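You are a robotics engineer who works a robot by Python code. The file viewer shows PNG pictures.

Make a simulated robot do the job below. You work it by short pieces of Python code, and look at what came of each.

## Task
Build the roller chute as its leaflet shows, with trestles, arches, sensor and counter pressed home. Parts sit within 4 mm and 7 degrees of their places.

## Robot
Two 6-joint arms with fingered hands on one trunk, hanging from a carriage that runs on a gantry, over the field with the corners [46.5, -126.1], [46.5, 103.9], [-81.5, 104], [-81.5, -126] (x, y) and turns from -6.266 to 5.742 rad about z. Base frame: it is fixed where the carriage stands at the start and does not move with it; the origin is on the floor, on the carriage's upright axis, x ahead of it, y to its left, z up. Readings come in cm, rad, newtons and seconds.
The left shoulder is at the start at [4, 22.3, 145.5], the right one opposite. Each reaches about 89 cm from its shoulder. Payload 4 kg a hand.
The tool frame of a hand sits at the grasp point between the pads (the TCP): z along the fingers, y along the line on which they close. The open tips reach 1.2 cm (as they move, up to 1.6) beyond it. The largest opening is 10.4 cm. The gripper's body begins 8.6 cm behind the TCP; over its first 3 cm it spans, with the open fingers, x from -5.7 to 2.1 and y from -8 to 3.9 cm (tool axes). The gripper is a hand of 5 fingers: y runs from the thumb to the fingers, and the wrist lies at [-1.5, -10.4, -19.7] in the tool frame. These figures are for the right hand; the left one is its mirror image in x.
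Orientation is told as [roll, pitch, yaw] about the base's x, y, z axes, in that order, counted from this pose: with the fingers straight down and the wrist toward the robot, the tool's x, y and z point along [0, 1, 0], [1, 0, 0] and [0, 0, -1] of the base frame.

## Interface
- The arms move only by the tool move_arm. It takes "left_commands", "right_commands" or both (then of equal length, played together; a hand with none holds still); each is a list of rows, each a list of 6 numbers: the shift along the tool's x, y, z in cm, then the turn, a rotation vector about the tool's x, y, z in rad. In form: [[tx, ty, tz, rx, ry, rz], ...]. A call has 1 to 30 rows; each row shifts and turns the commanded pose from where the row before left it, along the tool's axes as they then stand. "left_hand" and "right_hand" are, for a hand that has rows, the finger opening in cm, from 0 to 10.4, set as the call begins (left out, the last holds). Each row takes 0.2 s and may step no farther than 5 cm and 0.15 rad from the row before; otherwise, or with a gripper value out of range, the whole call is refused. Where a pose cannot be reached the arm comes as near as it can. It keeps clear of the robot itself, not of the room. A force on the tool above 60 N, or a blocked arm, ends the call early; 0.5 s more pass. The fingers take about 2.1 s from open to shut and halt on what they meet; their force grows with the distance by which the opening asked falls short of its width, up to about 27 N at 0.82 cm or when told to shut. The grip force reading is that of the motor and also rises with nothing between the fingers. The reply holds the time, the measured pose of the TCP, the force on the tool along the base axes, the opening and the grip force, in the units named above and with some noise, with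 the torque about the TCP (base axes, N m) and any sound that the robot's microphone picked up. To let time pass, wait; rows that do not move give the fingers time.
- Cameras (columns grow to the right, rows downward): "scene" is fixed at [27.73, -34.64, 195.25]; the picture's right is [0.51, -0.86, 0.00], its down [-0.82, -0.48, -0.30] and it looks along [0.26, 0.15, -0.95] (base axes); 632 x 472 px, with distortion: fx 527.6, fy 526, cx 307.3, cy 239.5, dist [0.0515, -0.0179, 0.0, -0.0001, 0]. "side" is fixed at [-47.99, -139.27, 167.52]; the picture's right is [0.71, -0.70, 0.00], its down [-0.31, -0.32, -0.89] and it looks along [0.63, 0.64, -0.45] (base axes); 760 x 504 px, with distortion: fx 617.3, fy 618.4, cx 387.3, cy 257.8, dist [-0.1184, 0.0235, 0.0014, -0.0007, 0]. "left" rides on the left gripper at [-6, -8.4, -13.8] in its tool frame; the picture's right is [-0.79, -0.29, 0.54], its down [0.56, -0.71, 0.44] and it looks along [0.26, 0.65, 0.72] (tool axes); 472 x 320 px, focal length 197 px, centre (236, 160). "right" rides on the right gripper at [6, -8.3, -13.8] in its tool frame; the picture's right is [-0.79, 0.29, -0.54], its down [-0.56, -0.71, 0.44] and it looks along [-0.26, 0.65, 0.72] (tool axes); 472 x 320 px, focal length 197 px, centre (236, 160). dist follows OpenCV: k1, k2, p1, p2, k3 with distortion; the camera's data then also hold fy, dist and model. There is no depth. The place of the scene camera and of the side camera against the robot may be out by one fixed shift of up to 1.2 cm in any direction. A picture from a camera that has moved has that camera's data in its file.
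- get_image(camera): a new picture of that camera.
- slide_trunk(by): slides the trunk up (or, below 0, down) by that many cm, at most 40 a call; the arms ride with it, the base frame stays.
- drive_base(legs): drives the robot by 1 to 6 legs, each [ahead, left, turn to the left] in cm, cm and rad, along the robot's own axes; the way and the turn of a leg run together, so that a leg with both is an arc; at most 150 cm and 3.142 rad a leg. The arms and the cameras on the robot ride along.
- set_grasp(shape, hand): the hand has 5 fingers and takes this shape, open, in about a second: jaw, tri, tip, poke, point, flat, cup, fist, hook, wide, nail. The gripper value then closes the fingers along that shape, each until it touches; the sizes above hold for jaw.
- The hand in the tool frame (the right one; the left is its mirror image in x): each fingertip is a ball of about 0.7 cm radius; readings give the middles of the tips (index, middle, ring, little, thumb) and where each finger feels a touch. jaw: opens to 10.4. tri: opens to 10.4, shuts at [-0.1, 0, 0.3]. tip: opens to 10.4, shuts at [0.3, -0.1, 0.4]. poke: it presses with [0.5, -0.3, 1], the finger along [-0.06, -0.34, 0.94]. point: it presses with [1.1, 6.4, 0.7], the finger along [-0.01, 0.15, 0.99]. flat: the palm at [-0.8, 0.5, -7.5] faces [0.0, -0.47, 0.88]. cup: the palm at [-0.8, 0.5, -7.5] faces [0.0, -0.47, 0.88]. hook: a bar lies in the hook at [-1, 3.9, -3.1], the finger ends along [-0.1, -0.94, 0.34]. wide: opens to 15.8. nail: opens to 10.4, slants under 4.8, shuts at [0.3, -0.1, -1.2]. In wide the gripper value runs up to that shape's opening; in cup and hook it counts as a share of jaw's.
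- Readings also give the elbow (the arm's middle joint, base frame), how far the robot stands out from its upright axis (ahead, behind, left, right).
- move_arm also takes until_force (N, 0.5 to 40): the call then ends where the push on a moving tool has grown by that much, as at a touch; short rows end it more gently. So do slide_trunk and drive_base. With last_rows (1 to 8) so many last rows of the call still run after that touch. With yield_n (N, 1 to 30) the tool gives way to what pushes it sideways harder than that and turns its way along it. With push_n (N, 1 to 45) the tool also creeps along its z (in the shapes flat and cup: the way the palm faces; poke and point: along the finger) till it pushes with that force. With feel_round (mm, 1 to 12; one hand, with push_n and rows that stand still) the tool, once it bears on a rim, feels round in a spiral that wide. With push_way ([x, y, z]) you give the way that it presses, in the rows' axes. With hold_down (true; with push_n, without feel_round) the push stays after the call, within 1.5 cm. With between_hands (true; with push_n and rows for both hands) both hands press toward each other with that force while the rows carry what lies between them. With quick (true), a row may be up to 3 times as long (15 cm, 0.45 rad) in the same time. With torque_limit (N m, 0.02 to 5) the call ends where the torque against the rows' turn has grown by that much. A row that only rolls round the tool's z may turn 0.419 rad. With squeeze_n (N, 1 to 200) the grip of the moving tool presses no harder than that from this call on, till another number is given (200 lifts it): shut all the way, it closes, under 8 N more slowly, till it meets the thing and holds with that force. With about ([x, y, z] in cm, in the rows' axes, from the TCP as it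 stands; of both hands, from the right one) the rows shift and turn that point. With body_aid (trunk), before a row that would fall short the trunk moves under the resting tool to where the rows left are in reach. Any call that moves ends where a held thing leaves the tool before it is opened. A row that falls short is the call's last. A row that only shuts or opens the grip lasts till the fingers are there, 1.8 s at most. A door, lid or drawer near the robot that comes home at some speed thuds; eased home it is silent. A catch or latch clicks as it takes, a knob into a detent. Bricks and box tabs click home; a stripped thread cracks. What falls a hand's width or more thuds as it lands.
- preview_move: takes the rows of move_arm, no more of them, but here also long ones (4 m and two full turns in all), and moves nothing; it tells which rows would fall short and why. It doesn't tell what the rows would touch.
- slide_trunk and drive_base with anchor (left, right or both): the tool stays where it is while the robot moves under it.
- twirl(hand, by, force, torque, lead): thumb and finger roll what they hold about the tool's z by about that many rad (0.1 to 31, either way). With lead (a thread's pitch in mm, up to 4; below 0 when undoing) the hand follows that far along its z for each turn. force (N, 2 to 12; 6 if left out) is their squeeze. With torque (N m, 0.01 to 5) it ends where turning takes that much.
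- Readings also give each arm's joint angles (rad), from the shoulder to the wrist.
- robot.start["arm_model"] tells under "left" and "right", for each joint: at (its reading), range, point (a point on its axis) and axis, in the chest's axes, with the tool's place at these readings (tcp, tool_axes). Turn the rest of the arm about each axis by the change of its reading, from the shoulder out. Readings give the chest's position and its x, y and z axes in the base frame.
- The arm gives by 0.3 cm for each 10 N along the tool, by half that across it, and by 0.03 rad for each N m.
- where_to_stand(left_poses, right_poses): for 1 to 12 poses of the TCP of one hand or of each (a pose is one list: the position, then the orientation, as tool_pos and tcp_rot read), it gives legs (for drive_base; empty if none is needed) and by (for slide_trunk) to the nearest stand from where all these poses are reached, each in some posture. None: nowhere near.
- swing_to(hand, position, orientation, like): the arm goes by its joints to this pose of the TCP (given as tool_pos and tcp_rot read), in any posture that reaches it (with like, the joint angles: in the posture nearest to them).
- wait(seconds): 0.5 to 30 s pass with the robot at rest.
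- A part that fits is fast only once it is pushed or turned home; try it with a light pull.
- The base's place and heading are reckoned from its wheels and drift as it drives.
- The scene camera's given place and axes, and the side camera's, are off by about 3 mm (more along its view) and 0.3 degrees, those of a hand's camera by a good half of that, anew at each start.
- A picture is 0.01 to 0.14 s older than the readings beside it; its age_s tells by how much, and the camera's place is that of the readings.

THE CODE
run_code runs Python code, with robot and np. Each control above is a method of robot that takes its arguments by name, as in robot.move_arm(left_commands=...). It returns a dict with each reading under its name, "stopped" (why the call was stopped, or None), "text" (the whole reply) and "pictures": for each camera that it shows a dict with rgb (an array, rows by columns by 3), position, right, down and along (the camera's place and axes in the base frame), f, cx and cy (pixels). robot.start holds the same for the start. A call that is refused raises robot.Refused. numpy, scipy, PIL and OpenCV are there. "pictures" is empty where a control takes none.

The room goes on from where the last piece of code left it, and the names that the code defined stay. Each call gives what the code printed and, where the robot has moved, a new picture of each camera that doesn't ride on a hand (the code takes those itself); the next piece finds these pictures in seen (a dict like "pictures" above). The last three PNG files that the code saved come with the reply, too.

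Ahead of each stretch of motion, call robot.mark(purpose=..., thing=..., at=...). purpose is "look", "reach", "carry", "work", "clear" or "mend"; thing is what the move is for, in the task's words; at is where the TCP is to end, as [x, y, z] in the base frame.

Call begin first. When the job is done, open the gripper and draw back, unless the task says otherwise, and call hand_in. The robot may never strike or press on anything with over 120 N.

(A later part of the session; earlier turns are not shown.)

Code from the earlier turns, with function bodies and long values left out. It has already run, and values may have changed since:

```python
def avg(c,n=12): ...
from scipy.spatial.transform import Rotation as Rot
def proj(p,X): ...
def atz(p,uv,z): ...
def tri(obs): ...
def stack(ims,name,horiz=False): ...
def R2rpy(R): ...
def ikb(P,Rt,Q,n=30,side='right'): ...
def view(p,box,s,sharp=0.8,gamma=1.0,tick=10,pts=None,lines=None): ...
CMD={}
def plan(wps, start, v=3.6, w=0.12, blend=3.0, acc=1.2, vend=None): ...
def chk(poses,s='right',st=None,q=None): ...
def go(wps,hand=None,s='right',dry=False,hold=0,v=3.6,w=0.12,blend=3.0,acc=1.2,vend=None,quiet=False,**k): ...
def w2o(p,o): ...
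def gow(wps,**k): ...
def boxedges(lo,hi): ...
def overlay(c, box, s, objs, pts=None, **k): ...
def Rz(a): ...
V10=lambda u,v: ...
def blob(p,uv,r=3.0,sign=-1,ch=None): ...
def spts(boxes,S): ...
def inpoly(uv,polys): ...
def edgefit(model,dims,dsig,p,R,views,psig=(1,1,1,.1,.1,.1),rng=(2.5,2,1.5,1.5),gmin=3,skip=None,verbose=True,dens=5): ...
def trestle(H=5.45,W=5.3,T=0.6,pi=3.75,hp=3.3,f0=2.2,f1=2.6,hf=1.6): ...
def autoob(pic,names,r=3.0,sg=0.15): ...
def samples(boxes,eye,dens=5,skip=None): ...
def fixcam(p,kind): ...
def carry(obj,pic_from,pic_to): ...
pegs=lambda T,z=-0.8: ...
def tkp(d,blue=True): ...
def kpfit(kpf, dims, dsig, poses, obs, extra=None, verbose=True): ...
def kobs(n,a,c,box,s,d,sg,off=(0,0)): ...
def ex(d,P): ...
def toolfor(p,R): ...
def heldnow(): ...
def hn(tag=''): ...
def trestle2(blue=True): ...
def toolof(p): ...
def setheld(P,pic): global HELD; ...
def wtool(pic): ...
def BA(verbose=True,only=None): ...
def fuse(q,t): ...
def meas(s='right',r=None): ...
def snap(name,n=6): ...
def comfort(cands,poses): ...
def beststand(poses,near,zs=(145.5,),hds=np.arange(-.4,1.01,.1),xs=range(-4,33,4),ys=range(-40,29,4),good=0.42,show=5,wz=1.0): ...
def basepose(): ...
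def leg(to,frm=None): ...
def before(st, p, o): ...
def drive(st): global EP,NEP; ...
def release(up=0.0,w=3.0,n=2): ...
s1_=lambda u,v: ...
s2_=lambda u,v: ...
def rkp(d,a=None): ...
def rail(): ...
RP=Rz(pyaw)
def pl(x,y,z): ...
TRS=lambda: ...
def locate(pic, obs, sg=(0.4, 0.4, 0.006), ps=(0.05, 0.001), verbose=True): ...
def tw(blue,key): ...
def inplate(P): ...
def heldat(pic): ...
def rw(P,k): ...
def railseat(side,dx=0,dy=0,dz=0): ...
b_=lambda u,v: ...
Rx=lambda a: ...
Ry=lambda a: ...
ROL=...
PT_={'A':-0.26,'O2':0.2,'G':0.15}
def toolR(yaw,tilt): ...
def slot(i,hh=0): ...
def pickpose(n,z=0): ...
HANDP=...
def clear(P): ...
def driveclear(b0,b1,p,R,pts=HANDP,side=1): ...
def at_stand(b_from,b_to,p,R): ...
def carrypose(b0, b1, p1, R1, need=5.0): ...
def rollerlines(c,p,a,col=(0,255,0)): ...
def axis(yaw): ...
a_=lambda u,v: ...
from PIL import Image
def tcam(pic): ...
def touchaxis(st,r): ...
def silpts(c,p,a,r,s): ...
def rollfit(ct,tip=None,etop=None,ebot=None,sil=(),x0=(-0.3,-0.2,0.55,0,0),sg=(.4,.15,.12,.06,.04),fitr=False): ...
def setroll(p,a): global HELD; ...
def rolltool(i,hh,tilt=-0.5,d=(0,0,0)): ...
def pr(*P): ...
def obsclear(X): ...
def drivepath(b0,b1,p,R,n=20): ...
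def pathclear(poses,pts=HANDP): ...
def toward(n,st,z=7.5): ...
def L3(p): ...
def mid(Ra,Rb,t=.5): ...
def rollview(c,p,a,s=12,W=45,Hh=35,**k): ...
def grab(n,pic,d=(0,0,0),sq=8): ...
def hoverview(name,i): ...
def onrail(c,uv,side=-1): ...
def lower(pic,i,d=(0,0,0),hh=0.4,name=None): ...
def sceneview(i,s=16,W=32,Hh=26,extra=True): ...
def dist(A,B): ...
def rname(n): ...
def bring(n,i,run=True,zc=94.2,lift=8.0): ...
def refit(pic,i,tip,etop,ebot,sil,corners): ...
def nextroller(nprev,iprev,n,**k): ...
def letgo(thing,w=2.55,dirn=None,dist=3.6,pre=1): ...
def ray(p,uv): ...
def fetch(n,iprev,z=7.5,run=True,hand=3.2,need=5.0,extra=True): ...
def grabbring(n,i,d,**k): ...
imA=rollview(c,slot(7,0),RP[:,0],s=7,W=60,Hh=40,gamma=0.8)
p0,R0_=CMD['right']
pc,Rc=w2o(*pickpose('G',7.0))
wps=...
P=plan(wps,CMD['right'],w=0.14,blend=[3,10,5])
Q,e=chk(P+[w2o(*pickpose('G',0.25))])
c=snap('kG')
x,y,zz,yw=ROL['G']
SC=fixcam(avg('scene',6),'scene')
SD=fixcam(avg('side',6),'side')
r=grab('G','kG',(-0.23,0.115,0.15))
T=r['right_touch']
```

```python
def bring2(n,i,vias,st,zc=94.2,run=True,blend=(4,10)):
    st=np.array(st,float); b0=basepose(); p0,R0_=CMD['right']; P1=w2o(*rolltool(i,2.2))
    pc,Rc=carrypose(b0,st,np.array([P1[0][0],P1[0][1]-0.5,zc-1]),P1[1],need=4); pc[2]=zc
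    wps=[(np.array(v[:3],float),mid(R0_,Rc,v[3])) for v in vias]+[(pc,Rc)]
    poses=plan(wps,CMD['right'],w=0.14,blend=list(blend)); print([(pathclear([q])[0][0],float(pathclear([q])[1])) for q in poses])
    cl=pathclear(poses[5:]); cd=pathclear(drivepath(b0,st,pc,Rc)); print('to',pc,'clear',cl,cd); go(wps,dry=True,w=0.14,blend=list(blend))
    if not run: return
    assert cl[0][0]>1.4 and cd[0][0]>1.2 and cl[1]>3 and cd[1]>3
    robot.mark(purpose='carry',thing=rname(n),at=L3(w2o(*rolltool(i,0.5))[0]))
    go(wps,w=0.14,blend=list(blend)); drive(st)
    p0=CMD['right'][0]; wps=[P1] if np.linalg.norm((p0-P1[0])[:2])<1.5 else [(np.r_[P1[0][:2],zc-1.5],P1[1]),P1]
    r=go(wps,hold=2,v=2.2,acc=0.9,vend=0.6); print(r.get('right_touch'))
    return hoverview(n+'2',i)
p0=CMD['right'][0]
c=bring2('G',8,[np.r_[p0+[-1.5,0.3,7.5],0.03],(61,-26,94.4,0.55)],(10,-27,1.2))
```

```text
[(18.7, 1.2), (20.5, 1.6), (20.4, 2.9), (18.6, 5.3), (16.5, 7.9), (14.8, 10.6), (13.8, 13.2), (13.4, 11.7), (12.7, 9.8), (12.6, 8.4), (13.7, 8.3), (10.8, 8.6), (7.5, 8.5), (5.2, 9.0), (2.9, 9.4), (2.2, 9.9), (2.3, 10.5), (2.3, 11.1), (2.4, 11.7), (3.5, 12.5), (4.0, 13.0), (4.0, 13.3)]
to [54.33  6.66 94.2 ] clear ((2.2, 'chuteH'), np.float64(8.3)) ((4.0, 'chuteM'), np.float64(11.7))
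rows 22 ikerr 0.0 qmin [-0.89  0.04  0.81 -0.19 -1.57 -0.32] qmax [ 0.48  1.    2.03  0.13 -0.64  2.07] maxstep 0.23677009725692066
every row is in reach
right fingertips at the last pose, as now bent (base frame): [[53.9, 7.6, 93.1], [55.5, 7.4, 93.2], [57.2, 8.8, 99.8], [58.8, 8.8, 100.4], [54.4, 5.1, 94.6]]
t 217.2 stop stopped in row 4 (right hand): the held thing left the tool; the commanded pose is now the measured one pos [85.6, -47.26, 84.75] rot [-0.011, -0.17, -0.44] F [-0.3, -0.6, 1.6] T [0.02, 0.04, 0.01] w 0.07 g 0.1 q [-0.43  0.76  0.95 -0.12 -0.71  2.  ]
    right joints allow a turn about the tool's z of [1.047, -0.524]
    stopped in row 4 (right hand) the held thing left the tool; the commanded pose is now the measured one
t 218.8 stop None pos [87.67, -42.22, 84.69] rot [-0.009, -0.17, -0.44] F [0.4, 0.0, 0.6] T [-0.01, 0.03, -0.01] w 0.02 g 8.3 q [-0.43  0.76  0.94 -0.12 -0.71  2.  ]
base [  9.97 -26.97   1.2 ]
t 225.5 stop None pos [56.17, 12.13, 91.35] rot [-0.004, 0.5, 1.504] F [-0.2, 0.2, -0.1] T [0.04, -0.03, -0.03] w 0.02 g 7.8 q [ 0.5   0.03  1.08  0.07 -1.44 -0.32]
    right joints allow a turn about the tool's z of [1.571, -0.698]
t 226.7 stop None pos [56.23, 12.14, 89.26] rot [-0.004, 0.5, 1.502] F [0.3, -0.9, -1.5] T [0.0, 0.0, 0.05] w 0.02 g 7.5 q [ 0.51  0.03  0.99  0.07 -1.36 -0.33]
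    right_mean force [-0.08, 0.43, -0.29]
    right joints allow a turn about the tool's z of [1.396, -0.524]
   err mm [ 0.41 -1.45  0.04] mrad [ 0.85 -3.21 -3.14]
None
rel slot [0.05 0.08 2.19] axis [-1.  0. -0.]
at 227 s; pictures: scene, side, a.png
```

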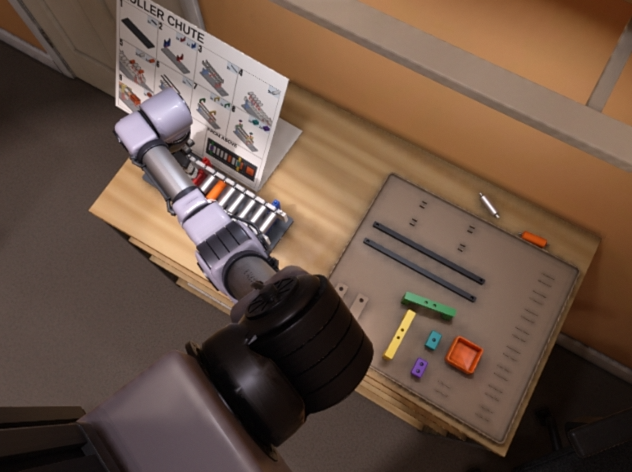

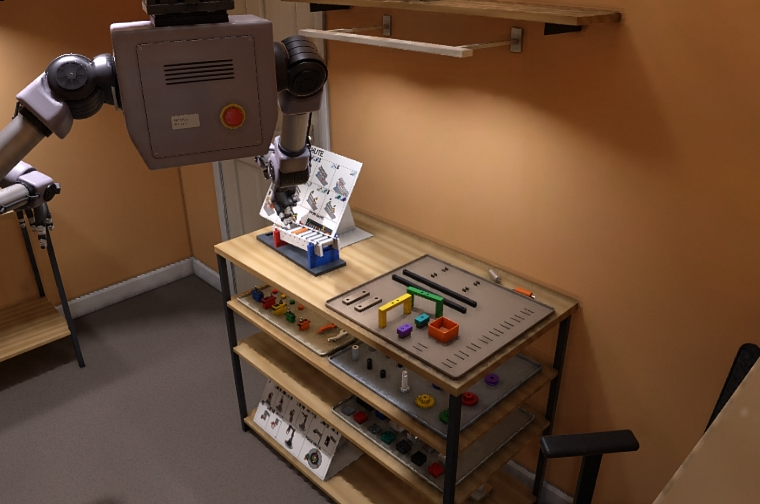

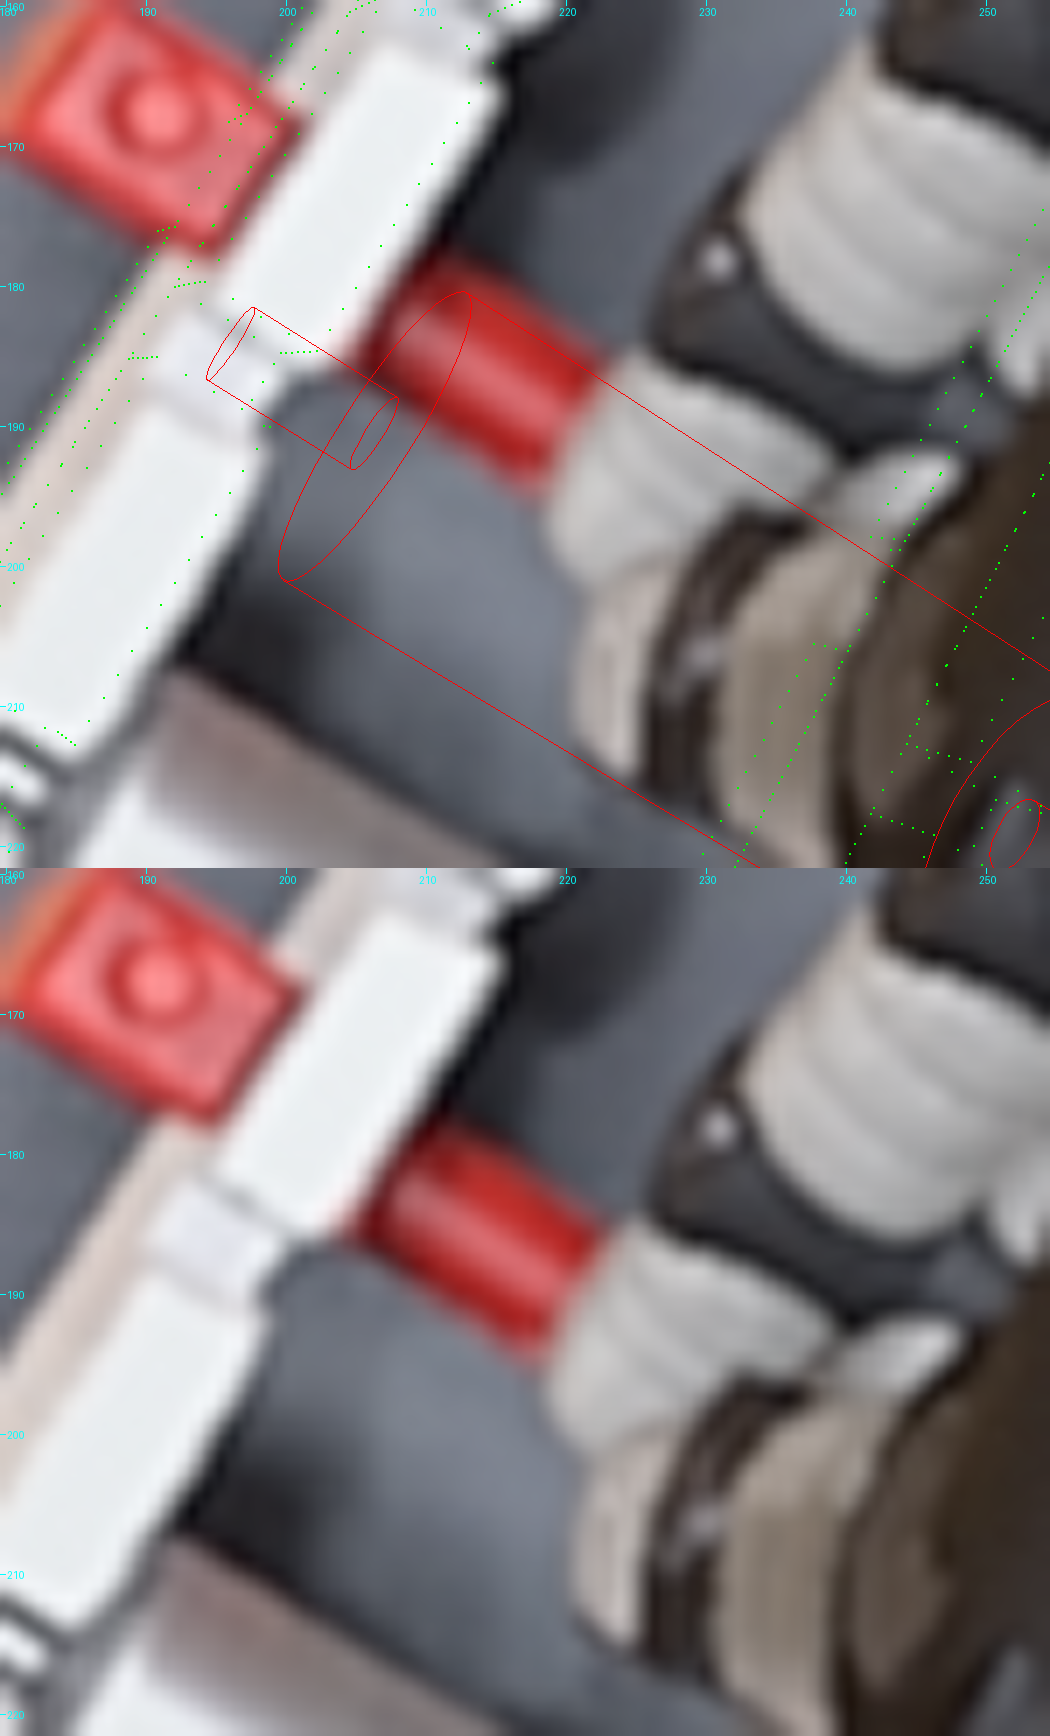

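```python
_go=go
def go(wps,**k):
    r=_go(wps,**k)
    if r is not None and r['stopped'] and not('until_force' in k and 'as much as was asked' in r['stopped']): raise RuntimeError('STOP: '+r['stopped'])
    return r
_drive=drive
def drive(st):
    r=_drive(st)
    if r['stopped']: raise RuntimeError('STOP: '+r['stopped'])
    return r
SCb,SDb=SC,SD     # before the push (hand by the wall, leaflet in full view)
SC=fixcam(avg('scene',10),'scene'); SD=fixcam(avg('side',10),'side'); c=snap('M0')
stack([view(SCb,(80,0,400,290),3,gamma=.8),view(SC,(80,0,400,290),3,gamma=.8)],'a.png',True)
stack([view(SDb,(220,125,440,285),5,gamma=.8),view(SD,(220,125,440,285),5,gamma=.8)],'b.png')
view(c,(0,0,472,320),3,gamma=.8,tick=20).save('c.png')
```

```text
at 227 s; pictures: a.png, b.png, c.png
```

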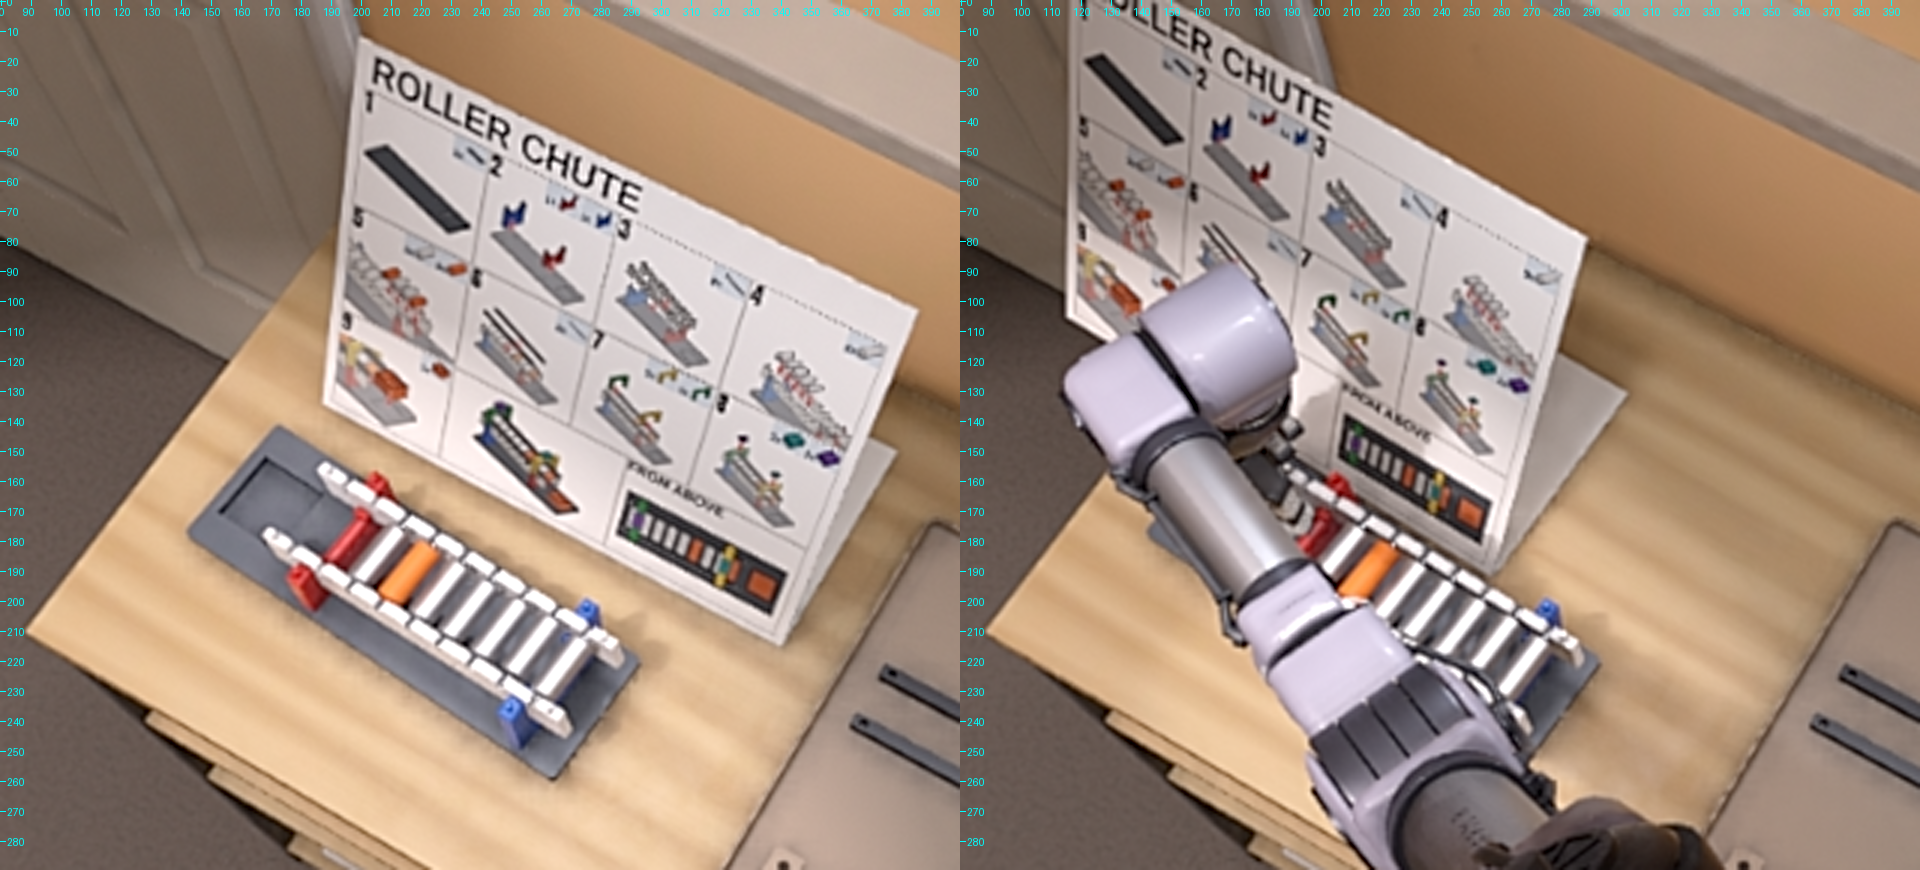

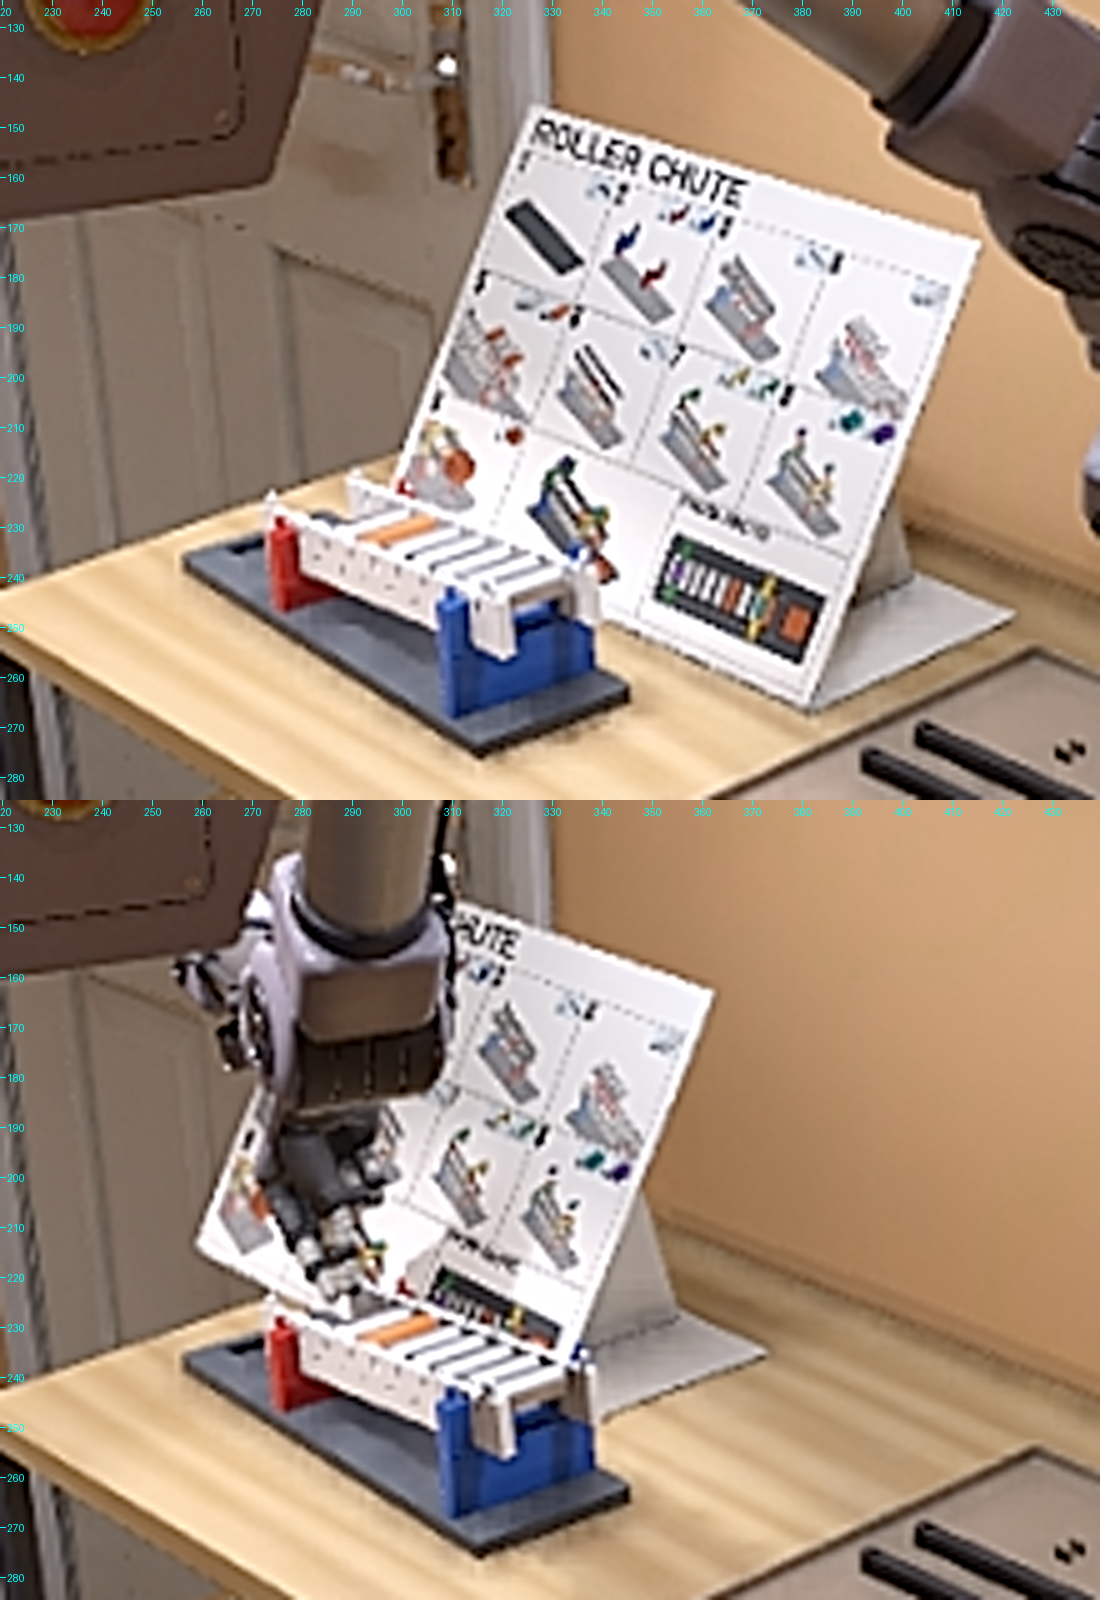

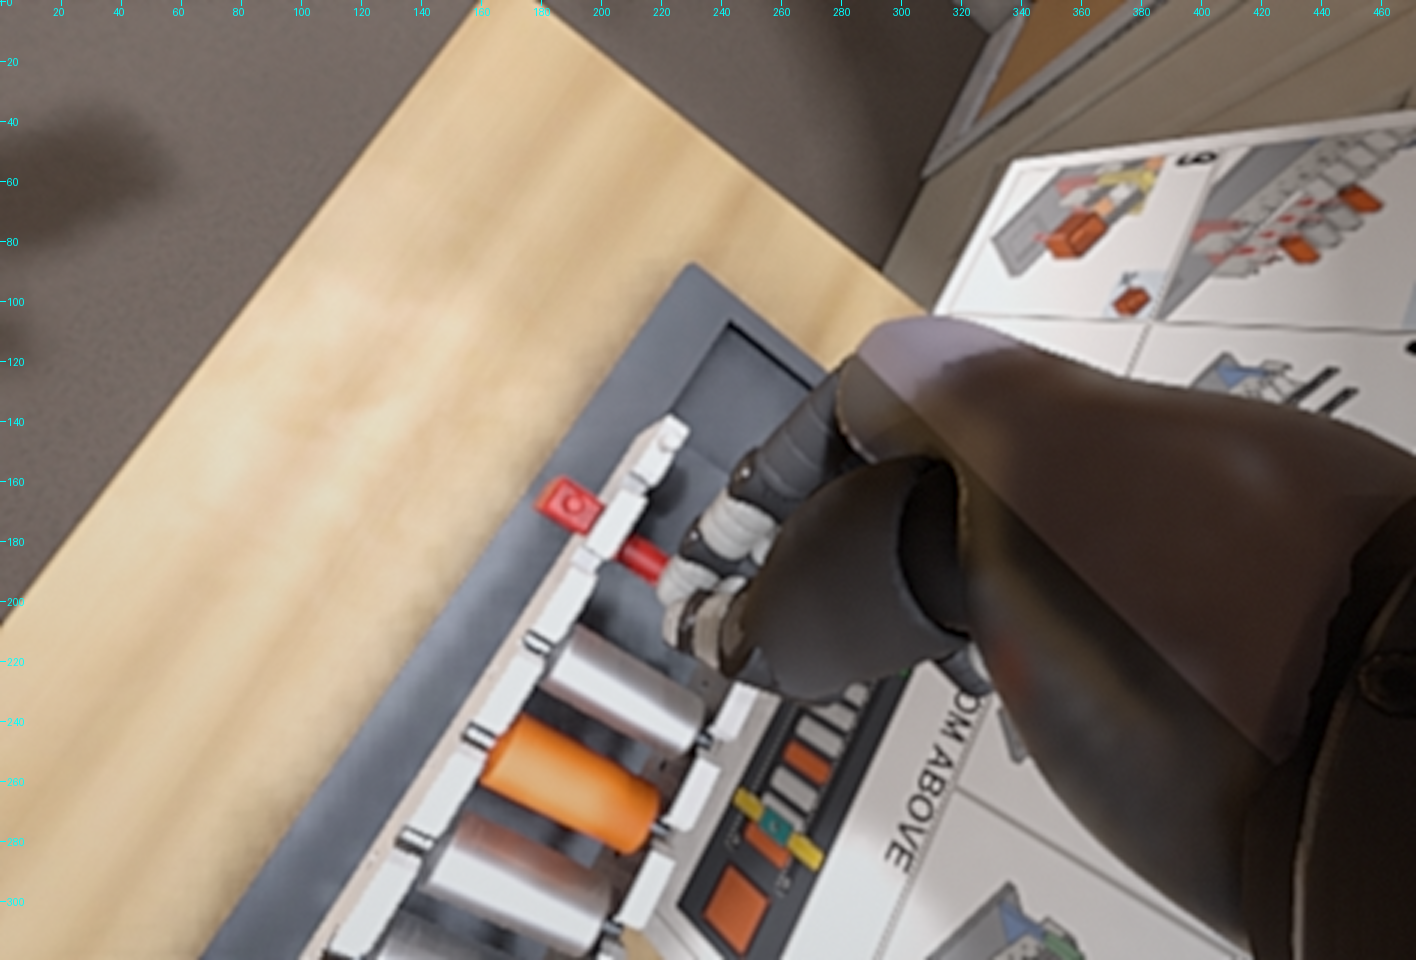

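```python
np.set_printoptions(precision=2,suppress=True)
B4=dict(TL=tri([(SCb,(199.7,12)),(SDb,(326,145.3))]),TR=tri([(SCb,(385.3,102.7)),(SDb,(415.5,173))]),BR=tri([(SCb,(340,215)),(SDb,(381.5,266.5))]),FR=tri([(SCb,(378.7,150)),(SDb,(423,247.3))]))
AF=dict(TR=tri([(SC,(289,79)),(SD,(362.5,162.7))]),BL=tri([(SC,(114.3,105)),(SD,(258.5,214))]),FR=tri([(SC,(302,130.7)),(SD,(373.3,235.3))]))
for k,v in B4.items(): print('before',k,v)
print('before BL',atz(SCb,(187.3,134),80.5))
for k,v in AF.items(): print('after',k,v)
print('after BR',atz(SC,(258,190),80.3),'BL(hand)',atz(c,(337.5,52.5),80.5))
print('strut base',atz(SDb,(402.3,240),80.4),atz(SD,(355.3,227.5),80.4),atz(SDb,(391,243.5),80.4),atz(SD,(338,233),80.4))
print('table left edge',atz(SCb,(89,209.5),80.15),atz(SCb,(188,78),80.15))
x,y,zz,yw=ROL['G']
stack([view(SC,(465,180,515,230),12,lines=rollerlines(SC,np.array([x,y,zz]),axis(yw))),view(SCb,(130,130,230,230),6),view(SC,(130,130,230,230),6)],'a.png',True)
stack([view(SDb,(370,200,440,275),10),view(SD,(320,185,390,260),10)],'b.png',True)
```

```text
before TL (array([ 81.5 ,  22.62, 106.68]), [[-0.1, 0.0], [0.0, -0.0]])
before TR (array([ 82.07, -19.06, 106.7 ]), [[-0.2, 0.1], [0.1, -0.0]])
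before BR (array([ 67.17, -19.45,  80.52]), [[0.3, -0.1], [-0.2, 0.1]])
before FR (array([ 86.17, -19.25,  80.52]), [[-0.0, 0.0], [0.0, -0.0]])
before BL [66.61 22.56 80.5 ]
after TR (array([ 77.29,  -0.66, 106.75]), [[-0.2, 0.1], [0.2, -0.0]])
after BL (array([64.23, 42.38, 80.26]), [[0.1, -0.0], [-0.1, -0.0]])
after FR (array([81.55, -0.71, 80.18]), [[0.0, -0.0], [-0.0, 0.0]])
after BR [62.91  0.23 80.3 ] BL(hand) [64.49 42.37 80.5 ]
strut base [ 85.55 -10.51  80.4 ] [81.22  8.02 80.4 ] [80.96 -9.8  80.4 ] [73.94  8.73 80.4 ]
table left edge [39.16 31.13 80.15] [79.78 31.33 80.15]
at 227 s; pictures: a.png, b.png
```

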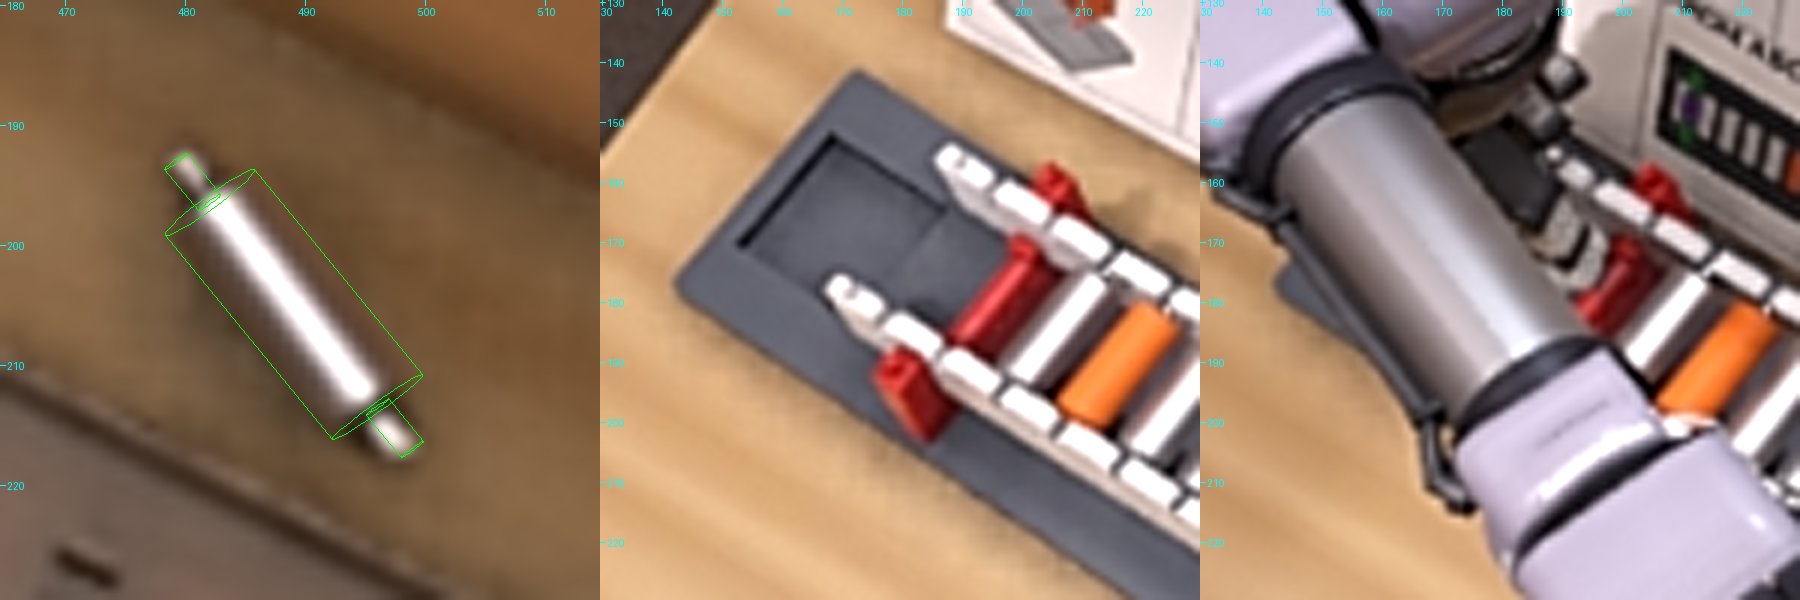

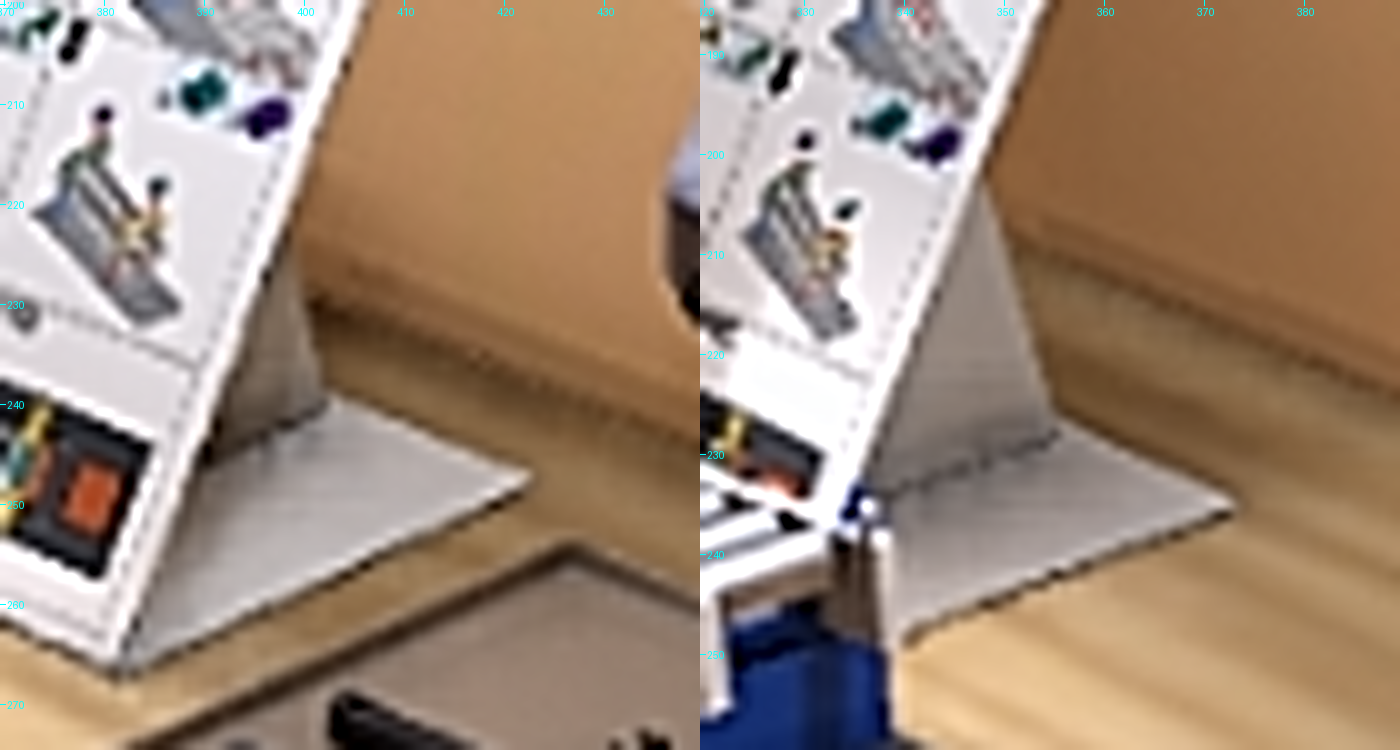

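```python
LF=dict(o=np.array([62.5,0.1,80.45]),yaw=-0.042); LF0=dict(o=np.array([67.17,-19.45,80.5]),yaw=0.013); AL=np.arctan2(26.2,14.9)
def lframe(L):
    f=np.array([np.cos(L['yaw']),np.sin(L['yaw']),0]); w=np.array([-f[1],f[0],0]); u=f*np.cos(AL)+[0,0,np.sin(AL)]; b=f*np.sin(AL)-[0,0,np.cos(AL)]; return w,u,b   # width, up the board, behind it
def clear(P):
    P=np.atleast_2d(P); w,u,b=lframe(LF); d=P-LF['o']; Q=LF['o']+np.clip(d@u,0,30.1)[:,None]*u+np.clip(d@w,0,42.2)[:,None]*w
    return min(np.linalg.norm(P-Q,axis=1).min(),(92-P[:,0]).min())
def lgrasp(L,s=18.5,ins=2.5,a=0.4):
    w,u,b=lframe(L); z=np.cos(a)*w-np.sin(a)*u; R=np.c_[np.cross(b,z),b,z]; return L['o']+s*u+ins*w+0.2*b+R[:,1]*0.1,R
for a in(0,.3,.5,.7):
    Ps=[lgrasp(LF,ins=-5,a=a),lgrasp(LF,a=a),lgrasp(LF0,a=a),lgrasp(LF0,ins=-5,a=a)]
    P=plan([w2o(*q) for q in Ps],CMD['right']); Q,e=chk(P); print(a,round(e,2),Q.min(0),Q.max(0),Q[-1])
# how a freely hinged drag would turn it
def dragsim(path,s=18.5,ins=2.5,cx=8.7,rho=12.5):
    yaw=LF['yaw']; g=lgrasp(LF,s,ins)[0][:2]; r=np.array([s*np.cos(AL)-cx,ins-21.1]); out=[]
    for q in path:
        n=int(np.linalg.norm(q-g)/0.2)+1; dv=(q-g)/n
        for k in range(n):
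            rw_=Rz(yaw)[:2,:2]@r; yaw+=(rw_[0]*dv[1]-rw_[1]*dv[0])/(rho**2+r@r); g=g+dv
        o=g-Rz(yaw)[:2,:2]@np.array([s*np.cos(AL)+.26,ins]); out.append((o,yaw,o+42.2*np.array([-np.sin(yaw),np.cos(yaw)])))
    return out
g0=lgrasp(LF)[0][:2]; g1=lgrasp(LF0)[0][:2]; print(g0,g1)
for via in([0.25,0.25],[0.9,0.3],[1.5,0.4]):
    for o in dragsim([g0+(g1-g0)*via,g1+[0.5,0.7]]): print(via,o)
print('plate far edge',atz(SCb,(172,141.3),81.41),atz(SCb,(292.5,220.5),81.41))
```

```text
0 0.66 [-0.75  0.05  1.03  0.11 -1.37 -0.31] [0.49 0.76 1.61 2.16 0.61 2.09] [-0.75  0.76  1.32  0.83  0.61  2.09]
0.3 2.49 [-0.91  0.05  1.03 -0.33 -1.38 -0.3 ] [0.49 1.01 1.63 1.79 0.43 2.83] [-0.91  0.98  1.47  1.01  0.43  1.9 ]
0.5 0.7 [-1.05  0.05  1.03  0.1  -1.38 -0.3 ] [0.49 1.19 1.67 1.5  0.37 2.6 ] [-1.05  1.18  1.57  1.31  0.37  1.68]
0.7 6.89 [-1.15  0.04  1.02  0.1  -1.39 -0.3 ] [0.5  1.54 1.71 1.73 0.46 2.38] [-1.15  1.47  1.64  1.66  0.39  1.47]
[72.   2.2] [ 76.54 -16.83]
[0.25, 0.25] (array([63.73, -5.05]), np.float64(-0.0004151217453536623), array([63.75, 37.15]))
[0.25, 0.25] (array([ 67.95, -19.59]), np.float64(0.1038400346288595), array([63.57, 22.38]))
[0.9, 0.3] (array([66.97, -6.91]), np.float64(0.09789521849868914), array([62.85, 35.08]))
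[0.9, 0.3] (array([ 67.87, -19.38]), np.float64(0.08048493873124828), array([64.48, 22.69]))
[1.5, 0.4] (array([70.01, -9.56]), np.float64(0.181213536916963), array([62.41, 31.95]))
[1.5, 0.4] (array([ 67.81, -19.19]), np.float64(0.0602579474606063), array([65.26, 22.93]))
plate far edge [62.85 24.14 81.41] [ 60.17 -10.85  81.41]
at 227 s; pictures: none, as the robot has not moved
```

```python
cands=np.array([(x,y,hd,145.5) for x in range(0,33,4) for y in range(-40,9,4) for hd in np.arange(.2,1.31,.1)],float)
b0=basepose()
def comfort2(cands,poses,q0):
    out=[];QQ=[]; Rh=Rot.from_euler('z',-cands[:,2:3]).as_matrix(); Q=np.tile(q0,(len(cands),1))
    for pos,R in poses:
        P=np.einsum('nij,nj->ni',Rh,np.array(pos)-cands[:,[0,1,3]]); Q,e=ikb(P,Rh@R,Q.copy(),30)
        m=np.minimum.reduce([Q[:,0]+1.15,Q[:,1]+.4,Q[:,2]-.3,2.5-Q[:,2],-Q[:,4]-.1,Q[:,4]+2.0,2.8-np.abs(Q[:,3]),2.9-np.abs(Q[:,5])]); out.append(np.where(e<.2,m,-1)); QQ.append(Q)
    return np.array(out).T,np.array(QQ)
mG=comfort(cands,pr(pickpose('G'),pickpose('G',7))).min(1)
for a in(0.3,.5,.7,.9):
    Ps=[lgrasp(LF,21,-5,a),lgrasp(LF,21,2.5,a),lgrasp(dict(o=(LF['o']+LF0['o'])/2,yaw=0),21,2.5,a),lgrasp(LF0,21,2.5,a),lgrasp(LF0,21,-3,a)]
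    best=[]
    for q0 in([0,.3,1.4,.3,-1.1,-.5],[0,.3,1.4,1.3,-.8,-.5],[0,.3,1.4,-1.,-.8,1.]):
        m,QQ=comfort2(cands,Ps,np.array(q0)); mm=m.min(1); dd=np.hypot(cands[:,0]-b0[0],cands[:,1]-b0[1])+35*np.abs(cands[:,2]-b0[2]); k=np.argmin(dd+300*np.maximum(0,.35-mm)); k2=np.argmax(np.minimum(mm,mG))
        print(a,cands[k],round(mm[k],2),QQ[1,k],QQ[3,k],'| with G',cands[k2],round(mm[k2],2),round(mG[k2],2))
    print('   wall/hand',min(92-((HANDP@R.T+p)[:,0]).max() for p,R in Ps))
```

```text
0.3 [  8.  -28.    0.8 145.5] 0.42 [ 0.32  0.12  1.23  0.57 -0.57  1.32] [ 0.06  0.58  1.38  1.26 -0.57  1.05] | with G [ 20.  -16.    0.6 145.5] 0.36 0.38
0.3 [  8.  -28.    0.8 145.5] 0.42 [ 0.32  0.12  1.23  0.57 -0.57  1.32] [ 0.06  0.58  1.38  1.26 -0.57  1.05] | with G [ 20.  -16.    0.6 145.5] 0.36 0.38
0.3 [  8.  -28.    0.8 145.5] 0.42 [ 0.32  0.12  1.23  0.57 -0.57  1.32] [ 0.06  0.58  1.38  1.26 -0.57  1.05] | with G [ 20.  -16.    0.6 145.5] 0.36 0.38
   wall/hand 8.216051492909827
0.5 [  8.  -28.    0.9 145.5] 0.41 [ 0.27  0.24  1.33  0.5  -0.76  1.4 ] [-0.05  0.73  1.46  1.16 -0.62  1.2 ] | with G [ 12.  -40.    1.  145.5] 0.45 0.49
0.5 [  8.  -28.    0.9 145.5] 0.41 [ 0.27  0.24  1.33  0.5  -0.76  1.4 ] [-0.05  0.73  1.46  1.16 -0.62  1.2 ] | with G [ 12.  -40.    1.  145.5] 0.45 0.49
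0.5 [  8.  -28.    0.9 145.5] 0.41 [ 0.27  0.24  1.33  0.5  -0.76  1.4 ] [-0.05  0.73  1.46  1.16 -0.62  1.2 ] | with G [ 12.  -40.    1.  145.5] 0.45 0.49
   wall/hand 7.496808362056555
0.7 [  8.  -28.    1.  145.5] 0.36 [ 0.24  0.37  1.4   0.5  -0.93  1.44] [-0.2   0.9   1.53  1.13 -0.64  1.32] | with G [ 12.  -36.    1.  145.5] 0.57 0.53
0.7 [  8.  -28.    1.  145.5] 0.36 [ 0.24  0.37  1.4   0.5  -0.93  1.44] [-0.2   0.9   1.53  1.13 -0.64  1.32] | with G [ 12.  -36.    1.  145.5] 0.57 0.53
0.7 [  8.  -28.    1.  145.5] 0.36 [ 0.24  0.37  1.4   0.5  -0.93  1.44] [-0.2   0.9   1.53  1.13 -0.64  1.32] | with G [ 12.  -36.    1.  145.5] 0.57 0.53
   wall/hand 6.801332302602162
0.9 [  8.  -32.    1.1 145.5] 0.45 [ 0.32  0.41  1.33  0.46 -1.1   1.41] [-0.2   0.95  1.54  1.04 -0.78  1.4 ] | with G [ 12.  -40.    1.1 145.5] 0.62 0.57
0.9 [  8.  -32.    1.1 145.5] 0.45 [ 0.32  0.41  1.33  0.46 -1.1   1.41] [-0.2   0.95  1.54  1.04 -0.78  1.4 ] | with G [ 12.  -40.    1.1 145.5] 0.62 0.57
0.9 [  8.  -32.    1.1 145.5] 0.45 [ 0.32  0.41  1.33  0.46 -1.1   1.41] [-0.2   0.95  1.54  1.04 -0.78  1.4 ] | with G [ 12.  -40.    1.1 145.5] 0.62 0.57
   wall/hand 5.748040471411201
at 227 s; pictures: none, as the robot has not moved
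```

```python
STL=np.array([12,-36,1.0]); GA=dict(s=19,a=0.7)
HP2=np.array([[0,0,1.1],[1,3.3,.5],[-1.5,3.3,.5],[0,-3.3,.5],[2,5,-3],[-2,5,-3],[-5.8,4,-4],[-5.8,-1,-4],[2.4,4.5,-9],[-5.8,4.5,-9],[0,-5,-4],[2.2,-8,-10],[-5.8,-8,-10],[8,-8.3,-13.8],[6,-11,-13.8],[-6,0,-19],[3,0,-19],[-8,-10,-20],[5,-10,-20],[-1.5,-16,-20],[-1.5,-10,-27]])
pg,Rg=lgrasp(LF,ins=2.5,**GA); ppre=pg-Rg[:,2]*8; print(pg,ppre,R2rpy(Rg))
b0=basepose(); pc,Rc=at_stand(STL,b0,*w2o(ppre+[-6,-3,0],Rg)); print('carry',pc)
p0,R0_=CMD['right']
wps=[(p0+[-1,0,5],R0_),(pc,Rc)]
P=plan(wps,CMD['right'],w=0.14); print([(pathclear([q],HP2)[0][0],float(pathclear([q],HP2)[1])) for q in P]); go(wps,dry=True,w=0.14)
D=drivepath(b0,STL,pc,Rc); print([(pathclear([q],HP2)[0][0],float(pathclear([q],HP2)[1])) for q in D[::2]])
P2=plan([w2o(ppre,Rg),w2o(pg,Rg)],D[-1],v=1.5); print([(pathclear([q],HP2)[0][0],float(pathclear([q],HP2)[1])) for q in P2])
Q,e=chk(P); Q2,e2=chk(P2+plan([w2o(*lgrasp(LF0,ins=2.5,**GA))],P2[-1]),st=STL,q=Q[-1]); print(Q[-1],e2,Q2.min(0),Q2.max(0))
```

```text
[72.25  2.19 96.82] [ 74.54  -4.03 101.3 ] [ 0.87  0.52 -0.04]
carry [ 59.61  12.72 101.3 ]
[(0.1, 6.7), (2.4, 8.2), (4.4, 8.7), (4.9, 8.1), (5.4, 7.6), (5.9, 7.1), (6.4, 6.8), (6.8, 6.2), (7.3, 5.8), (7.7, 5.5), (8.1, 5.4), (8.5, 5.4), (8.9, 5.6), (8.9, 5.9), (8.7, 6.4), (8.7, 6.8), (8.7, 7.0)]
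rows 17 ikerr 0.0 qmin [ 0.03  0.02  1.05  0.06 -1.55 -0.32] qmax [ 0.5   0.3   1.78  0.49 -1.07  1.59] maxstep 0.14854346040961008
every row is in reach
right fingertips at the last pose, as now bent (base frame): [[59.9, 13.4, 101.2], [59.3, 12.2, 100.3], [61.4, 6.1, 103.3], [60.9, 4.6, 102.7], [59.1, 12.7, 101.3]]
[(8.7, 7.0), (8.9, 6.2), (8.5, 5.5), (8.6, 5.0), (9.0, 4.1), (9.6, 3.3), (9.9, 2.8), (10.1, 2.4), (10.4, 3.4), (10.7, 4.3), (11.3, 6.0)]
[(11.8, 5.2), (12.4, 4.5), (13.1, 4.1), (13.8, 3.2), (13.9, 1.9), (13.4, 0.8), (12.6, 0.3), (11.8, 0.2), (11.0, 0.2), (10.4, 0.2)]
[ 0.03  0.28  1.78  0.33 -1.07  1.59] 0.00039878100672625444 [-0.06  0.14  1.26  0.27 -1.07  1.42] [ 0.35  0.62  1.73  0.78 -0.8   1.58]
at 227 s; pictures: scene, side
```

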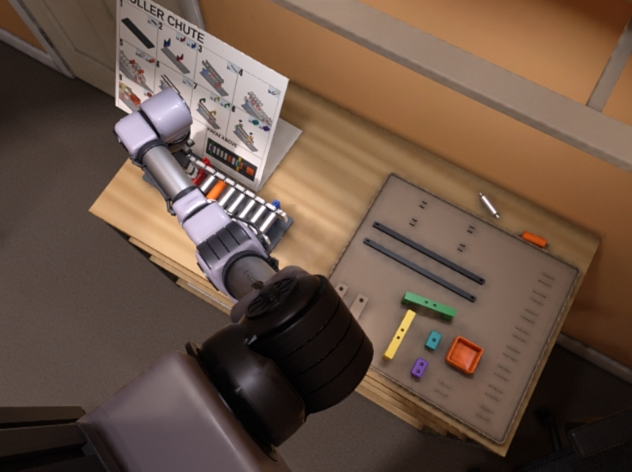

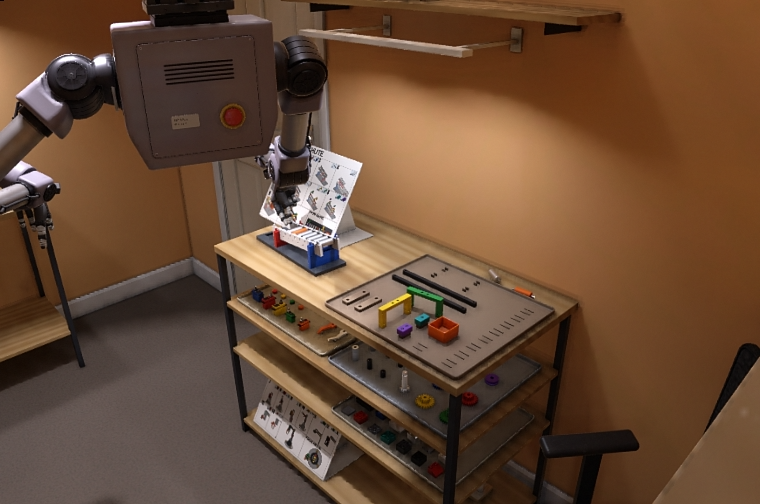

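```python
pc,Rc=at_stand(STL,b0,*w2o(ppre+[-9,-3,0],Rg))
wps=[(p0+[-0.5,0,5],R0_),(pc,Rc)]
print(pathclear(plan(wps,CMD['right'],w=0.14)[2:],HP2),pathclear(drivepath(b0,STL,pc,Rc),HP2))
robot.mark(purpose='mend',thing='leaflet',at=L3(w2o(pg,Rg)[0]))
go(wps,w=0.14,hand=4.0); drive(STL)
gow([(ppre+[-1.5,-1.5,0],Rg),(ppre,Rg)],hold=2,v=2.5,vend=0.6)
c=snap('M1'); w_,u_,b_=lframe(LF); o=LF['o']
edge=[np.array([o+t*u_ for t in np.linspace(0,30.1,20)]+[o+30.1*u_+t*w_ for t in np.linspace(0,20,10)])]
view(c,(0,0,472,320),3,gamma=.9,tick=20,lines=edge,pts=proj(c,pg)).save('a.png')
```

```text
((4.4, 'chuteL'), np.float64(6.7)) ((7.2, 'chuteH'), np.float64(4.9))
t 230.6 stop None pos [56.67, 12.04, 101.3] rot [0.872, 0.515, 0.16] F [-0.2, 0.6, 0.1] T [0.0, 0.02, 0.0] w 3.7 g 0.0 q [-0.01  0.21  1.84  0.26 -1.1   1.59]
    right joints allow a turn about the tool's z of [1.745, -1.047]
   err mm [-0.47 -0.3   0.42] mrad [ 1.61 -1.05 -1.28]
t 232.0 stop None pos [65.54, -6.98, 101.28] rot [0.871, 0.514, -0.037] F [-0.2, 0.0, 0.1] T [0.01, 0.0, -0.01] w 3.7 g 0.1 q [-0.01  0.21  1.84  0.26 -1.1   1.59]
base [ 11.93 -35.69   1.  ]
t 234.5 stop None pos [74.44, -3.97, 101.33] rot [0.871, 0.515, -0.038] F [0.8, 0.6, 1.0] T [0.03, -0.02, -0.02] w 3.7 g 0.0 q [ 0.22  0.31  1.53  0.41 -1.03  1.51]
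    right_mean force [-0.05, -0.39, 0.07]
    right joints allow a turn about the tool's z of [1.745, -0.873]
   err mm [-0.88 -0.02 -0.04] mrad [-0.51 -1.75 -0.16]
at 235 s; pictures: scene, side, a.png
```

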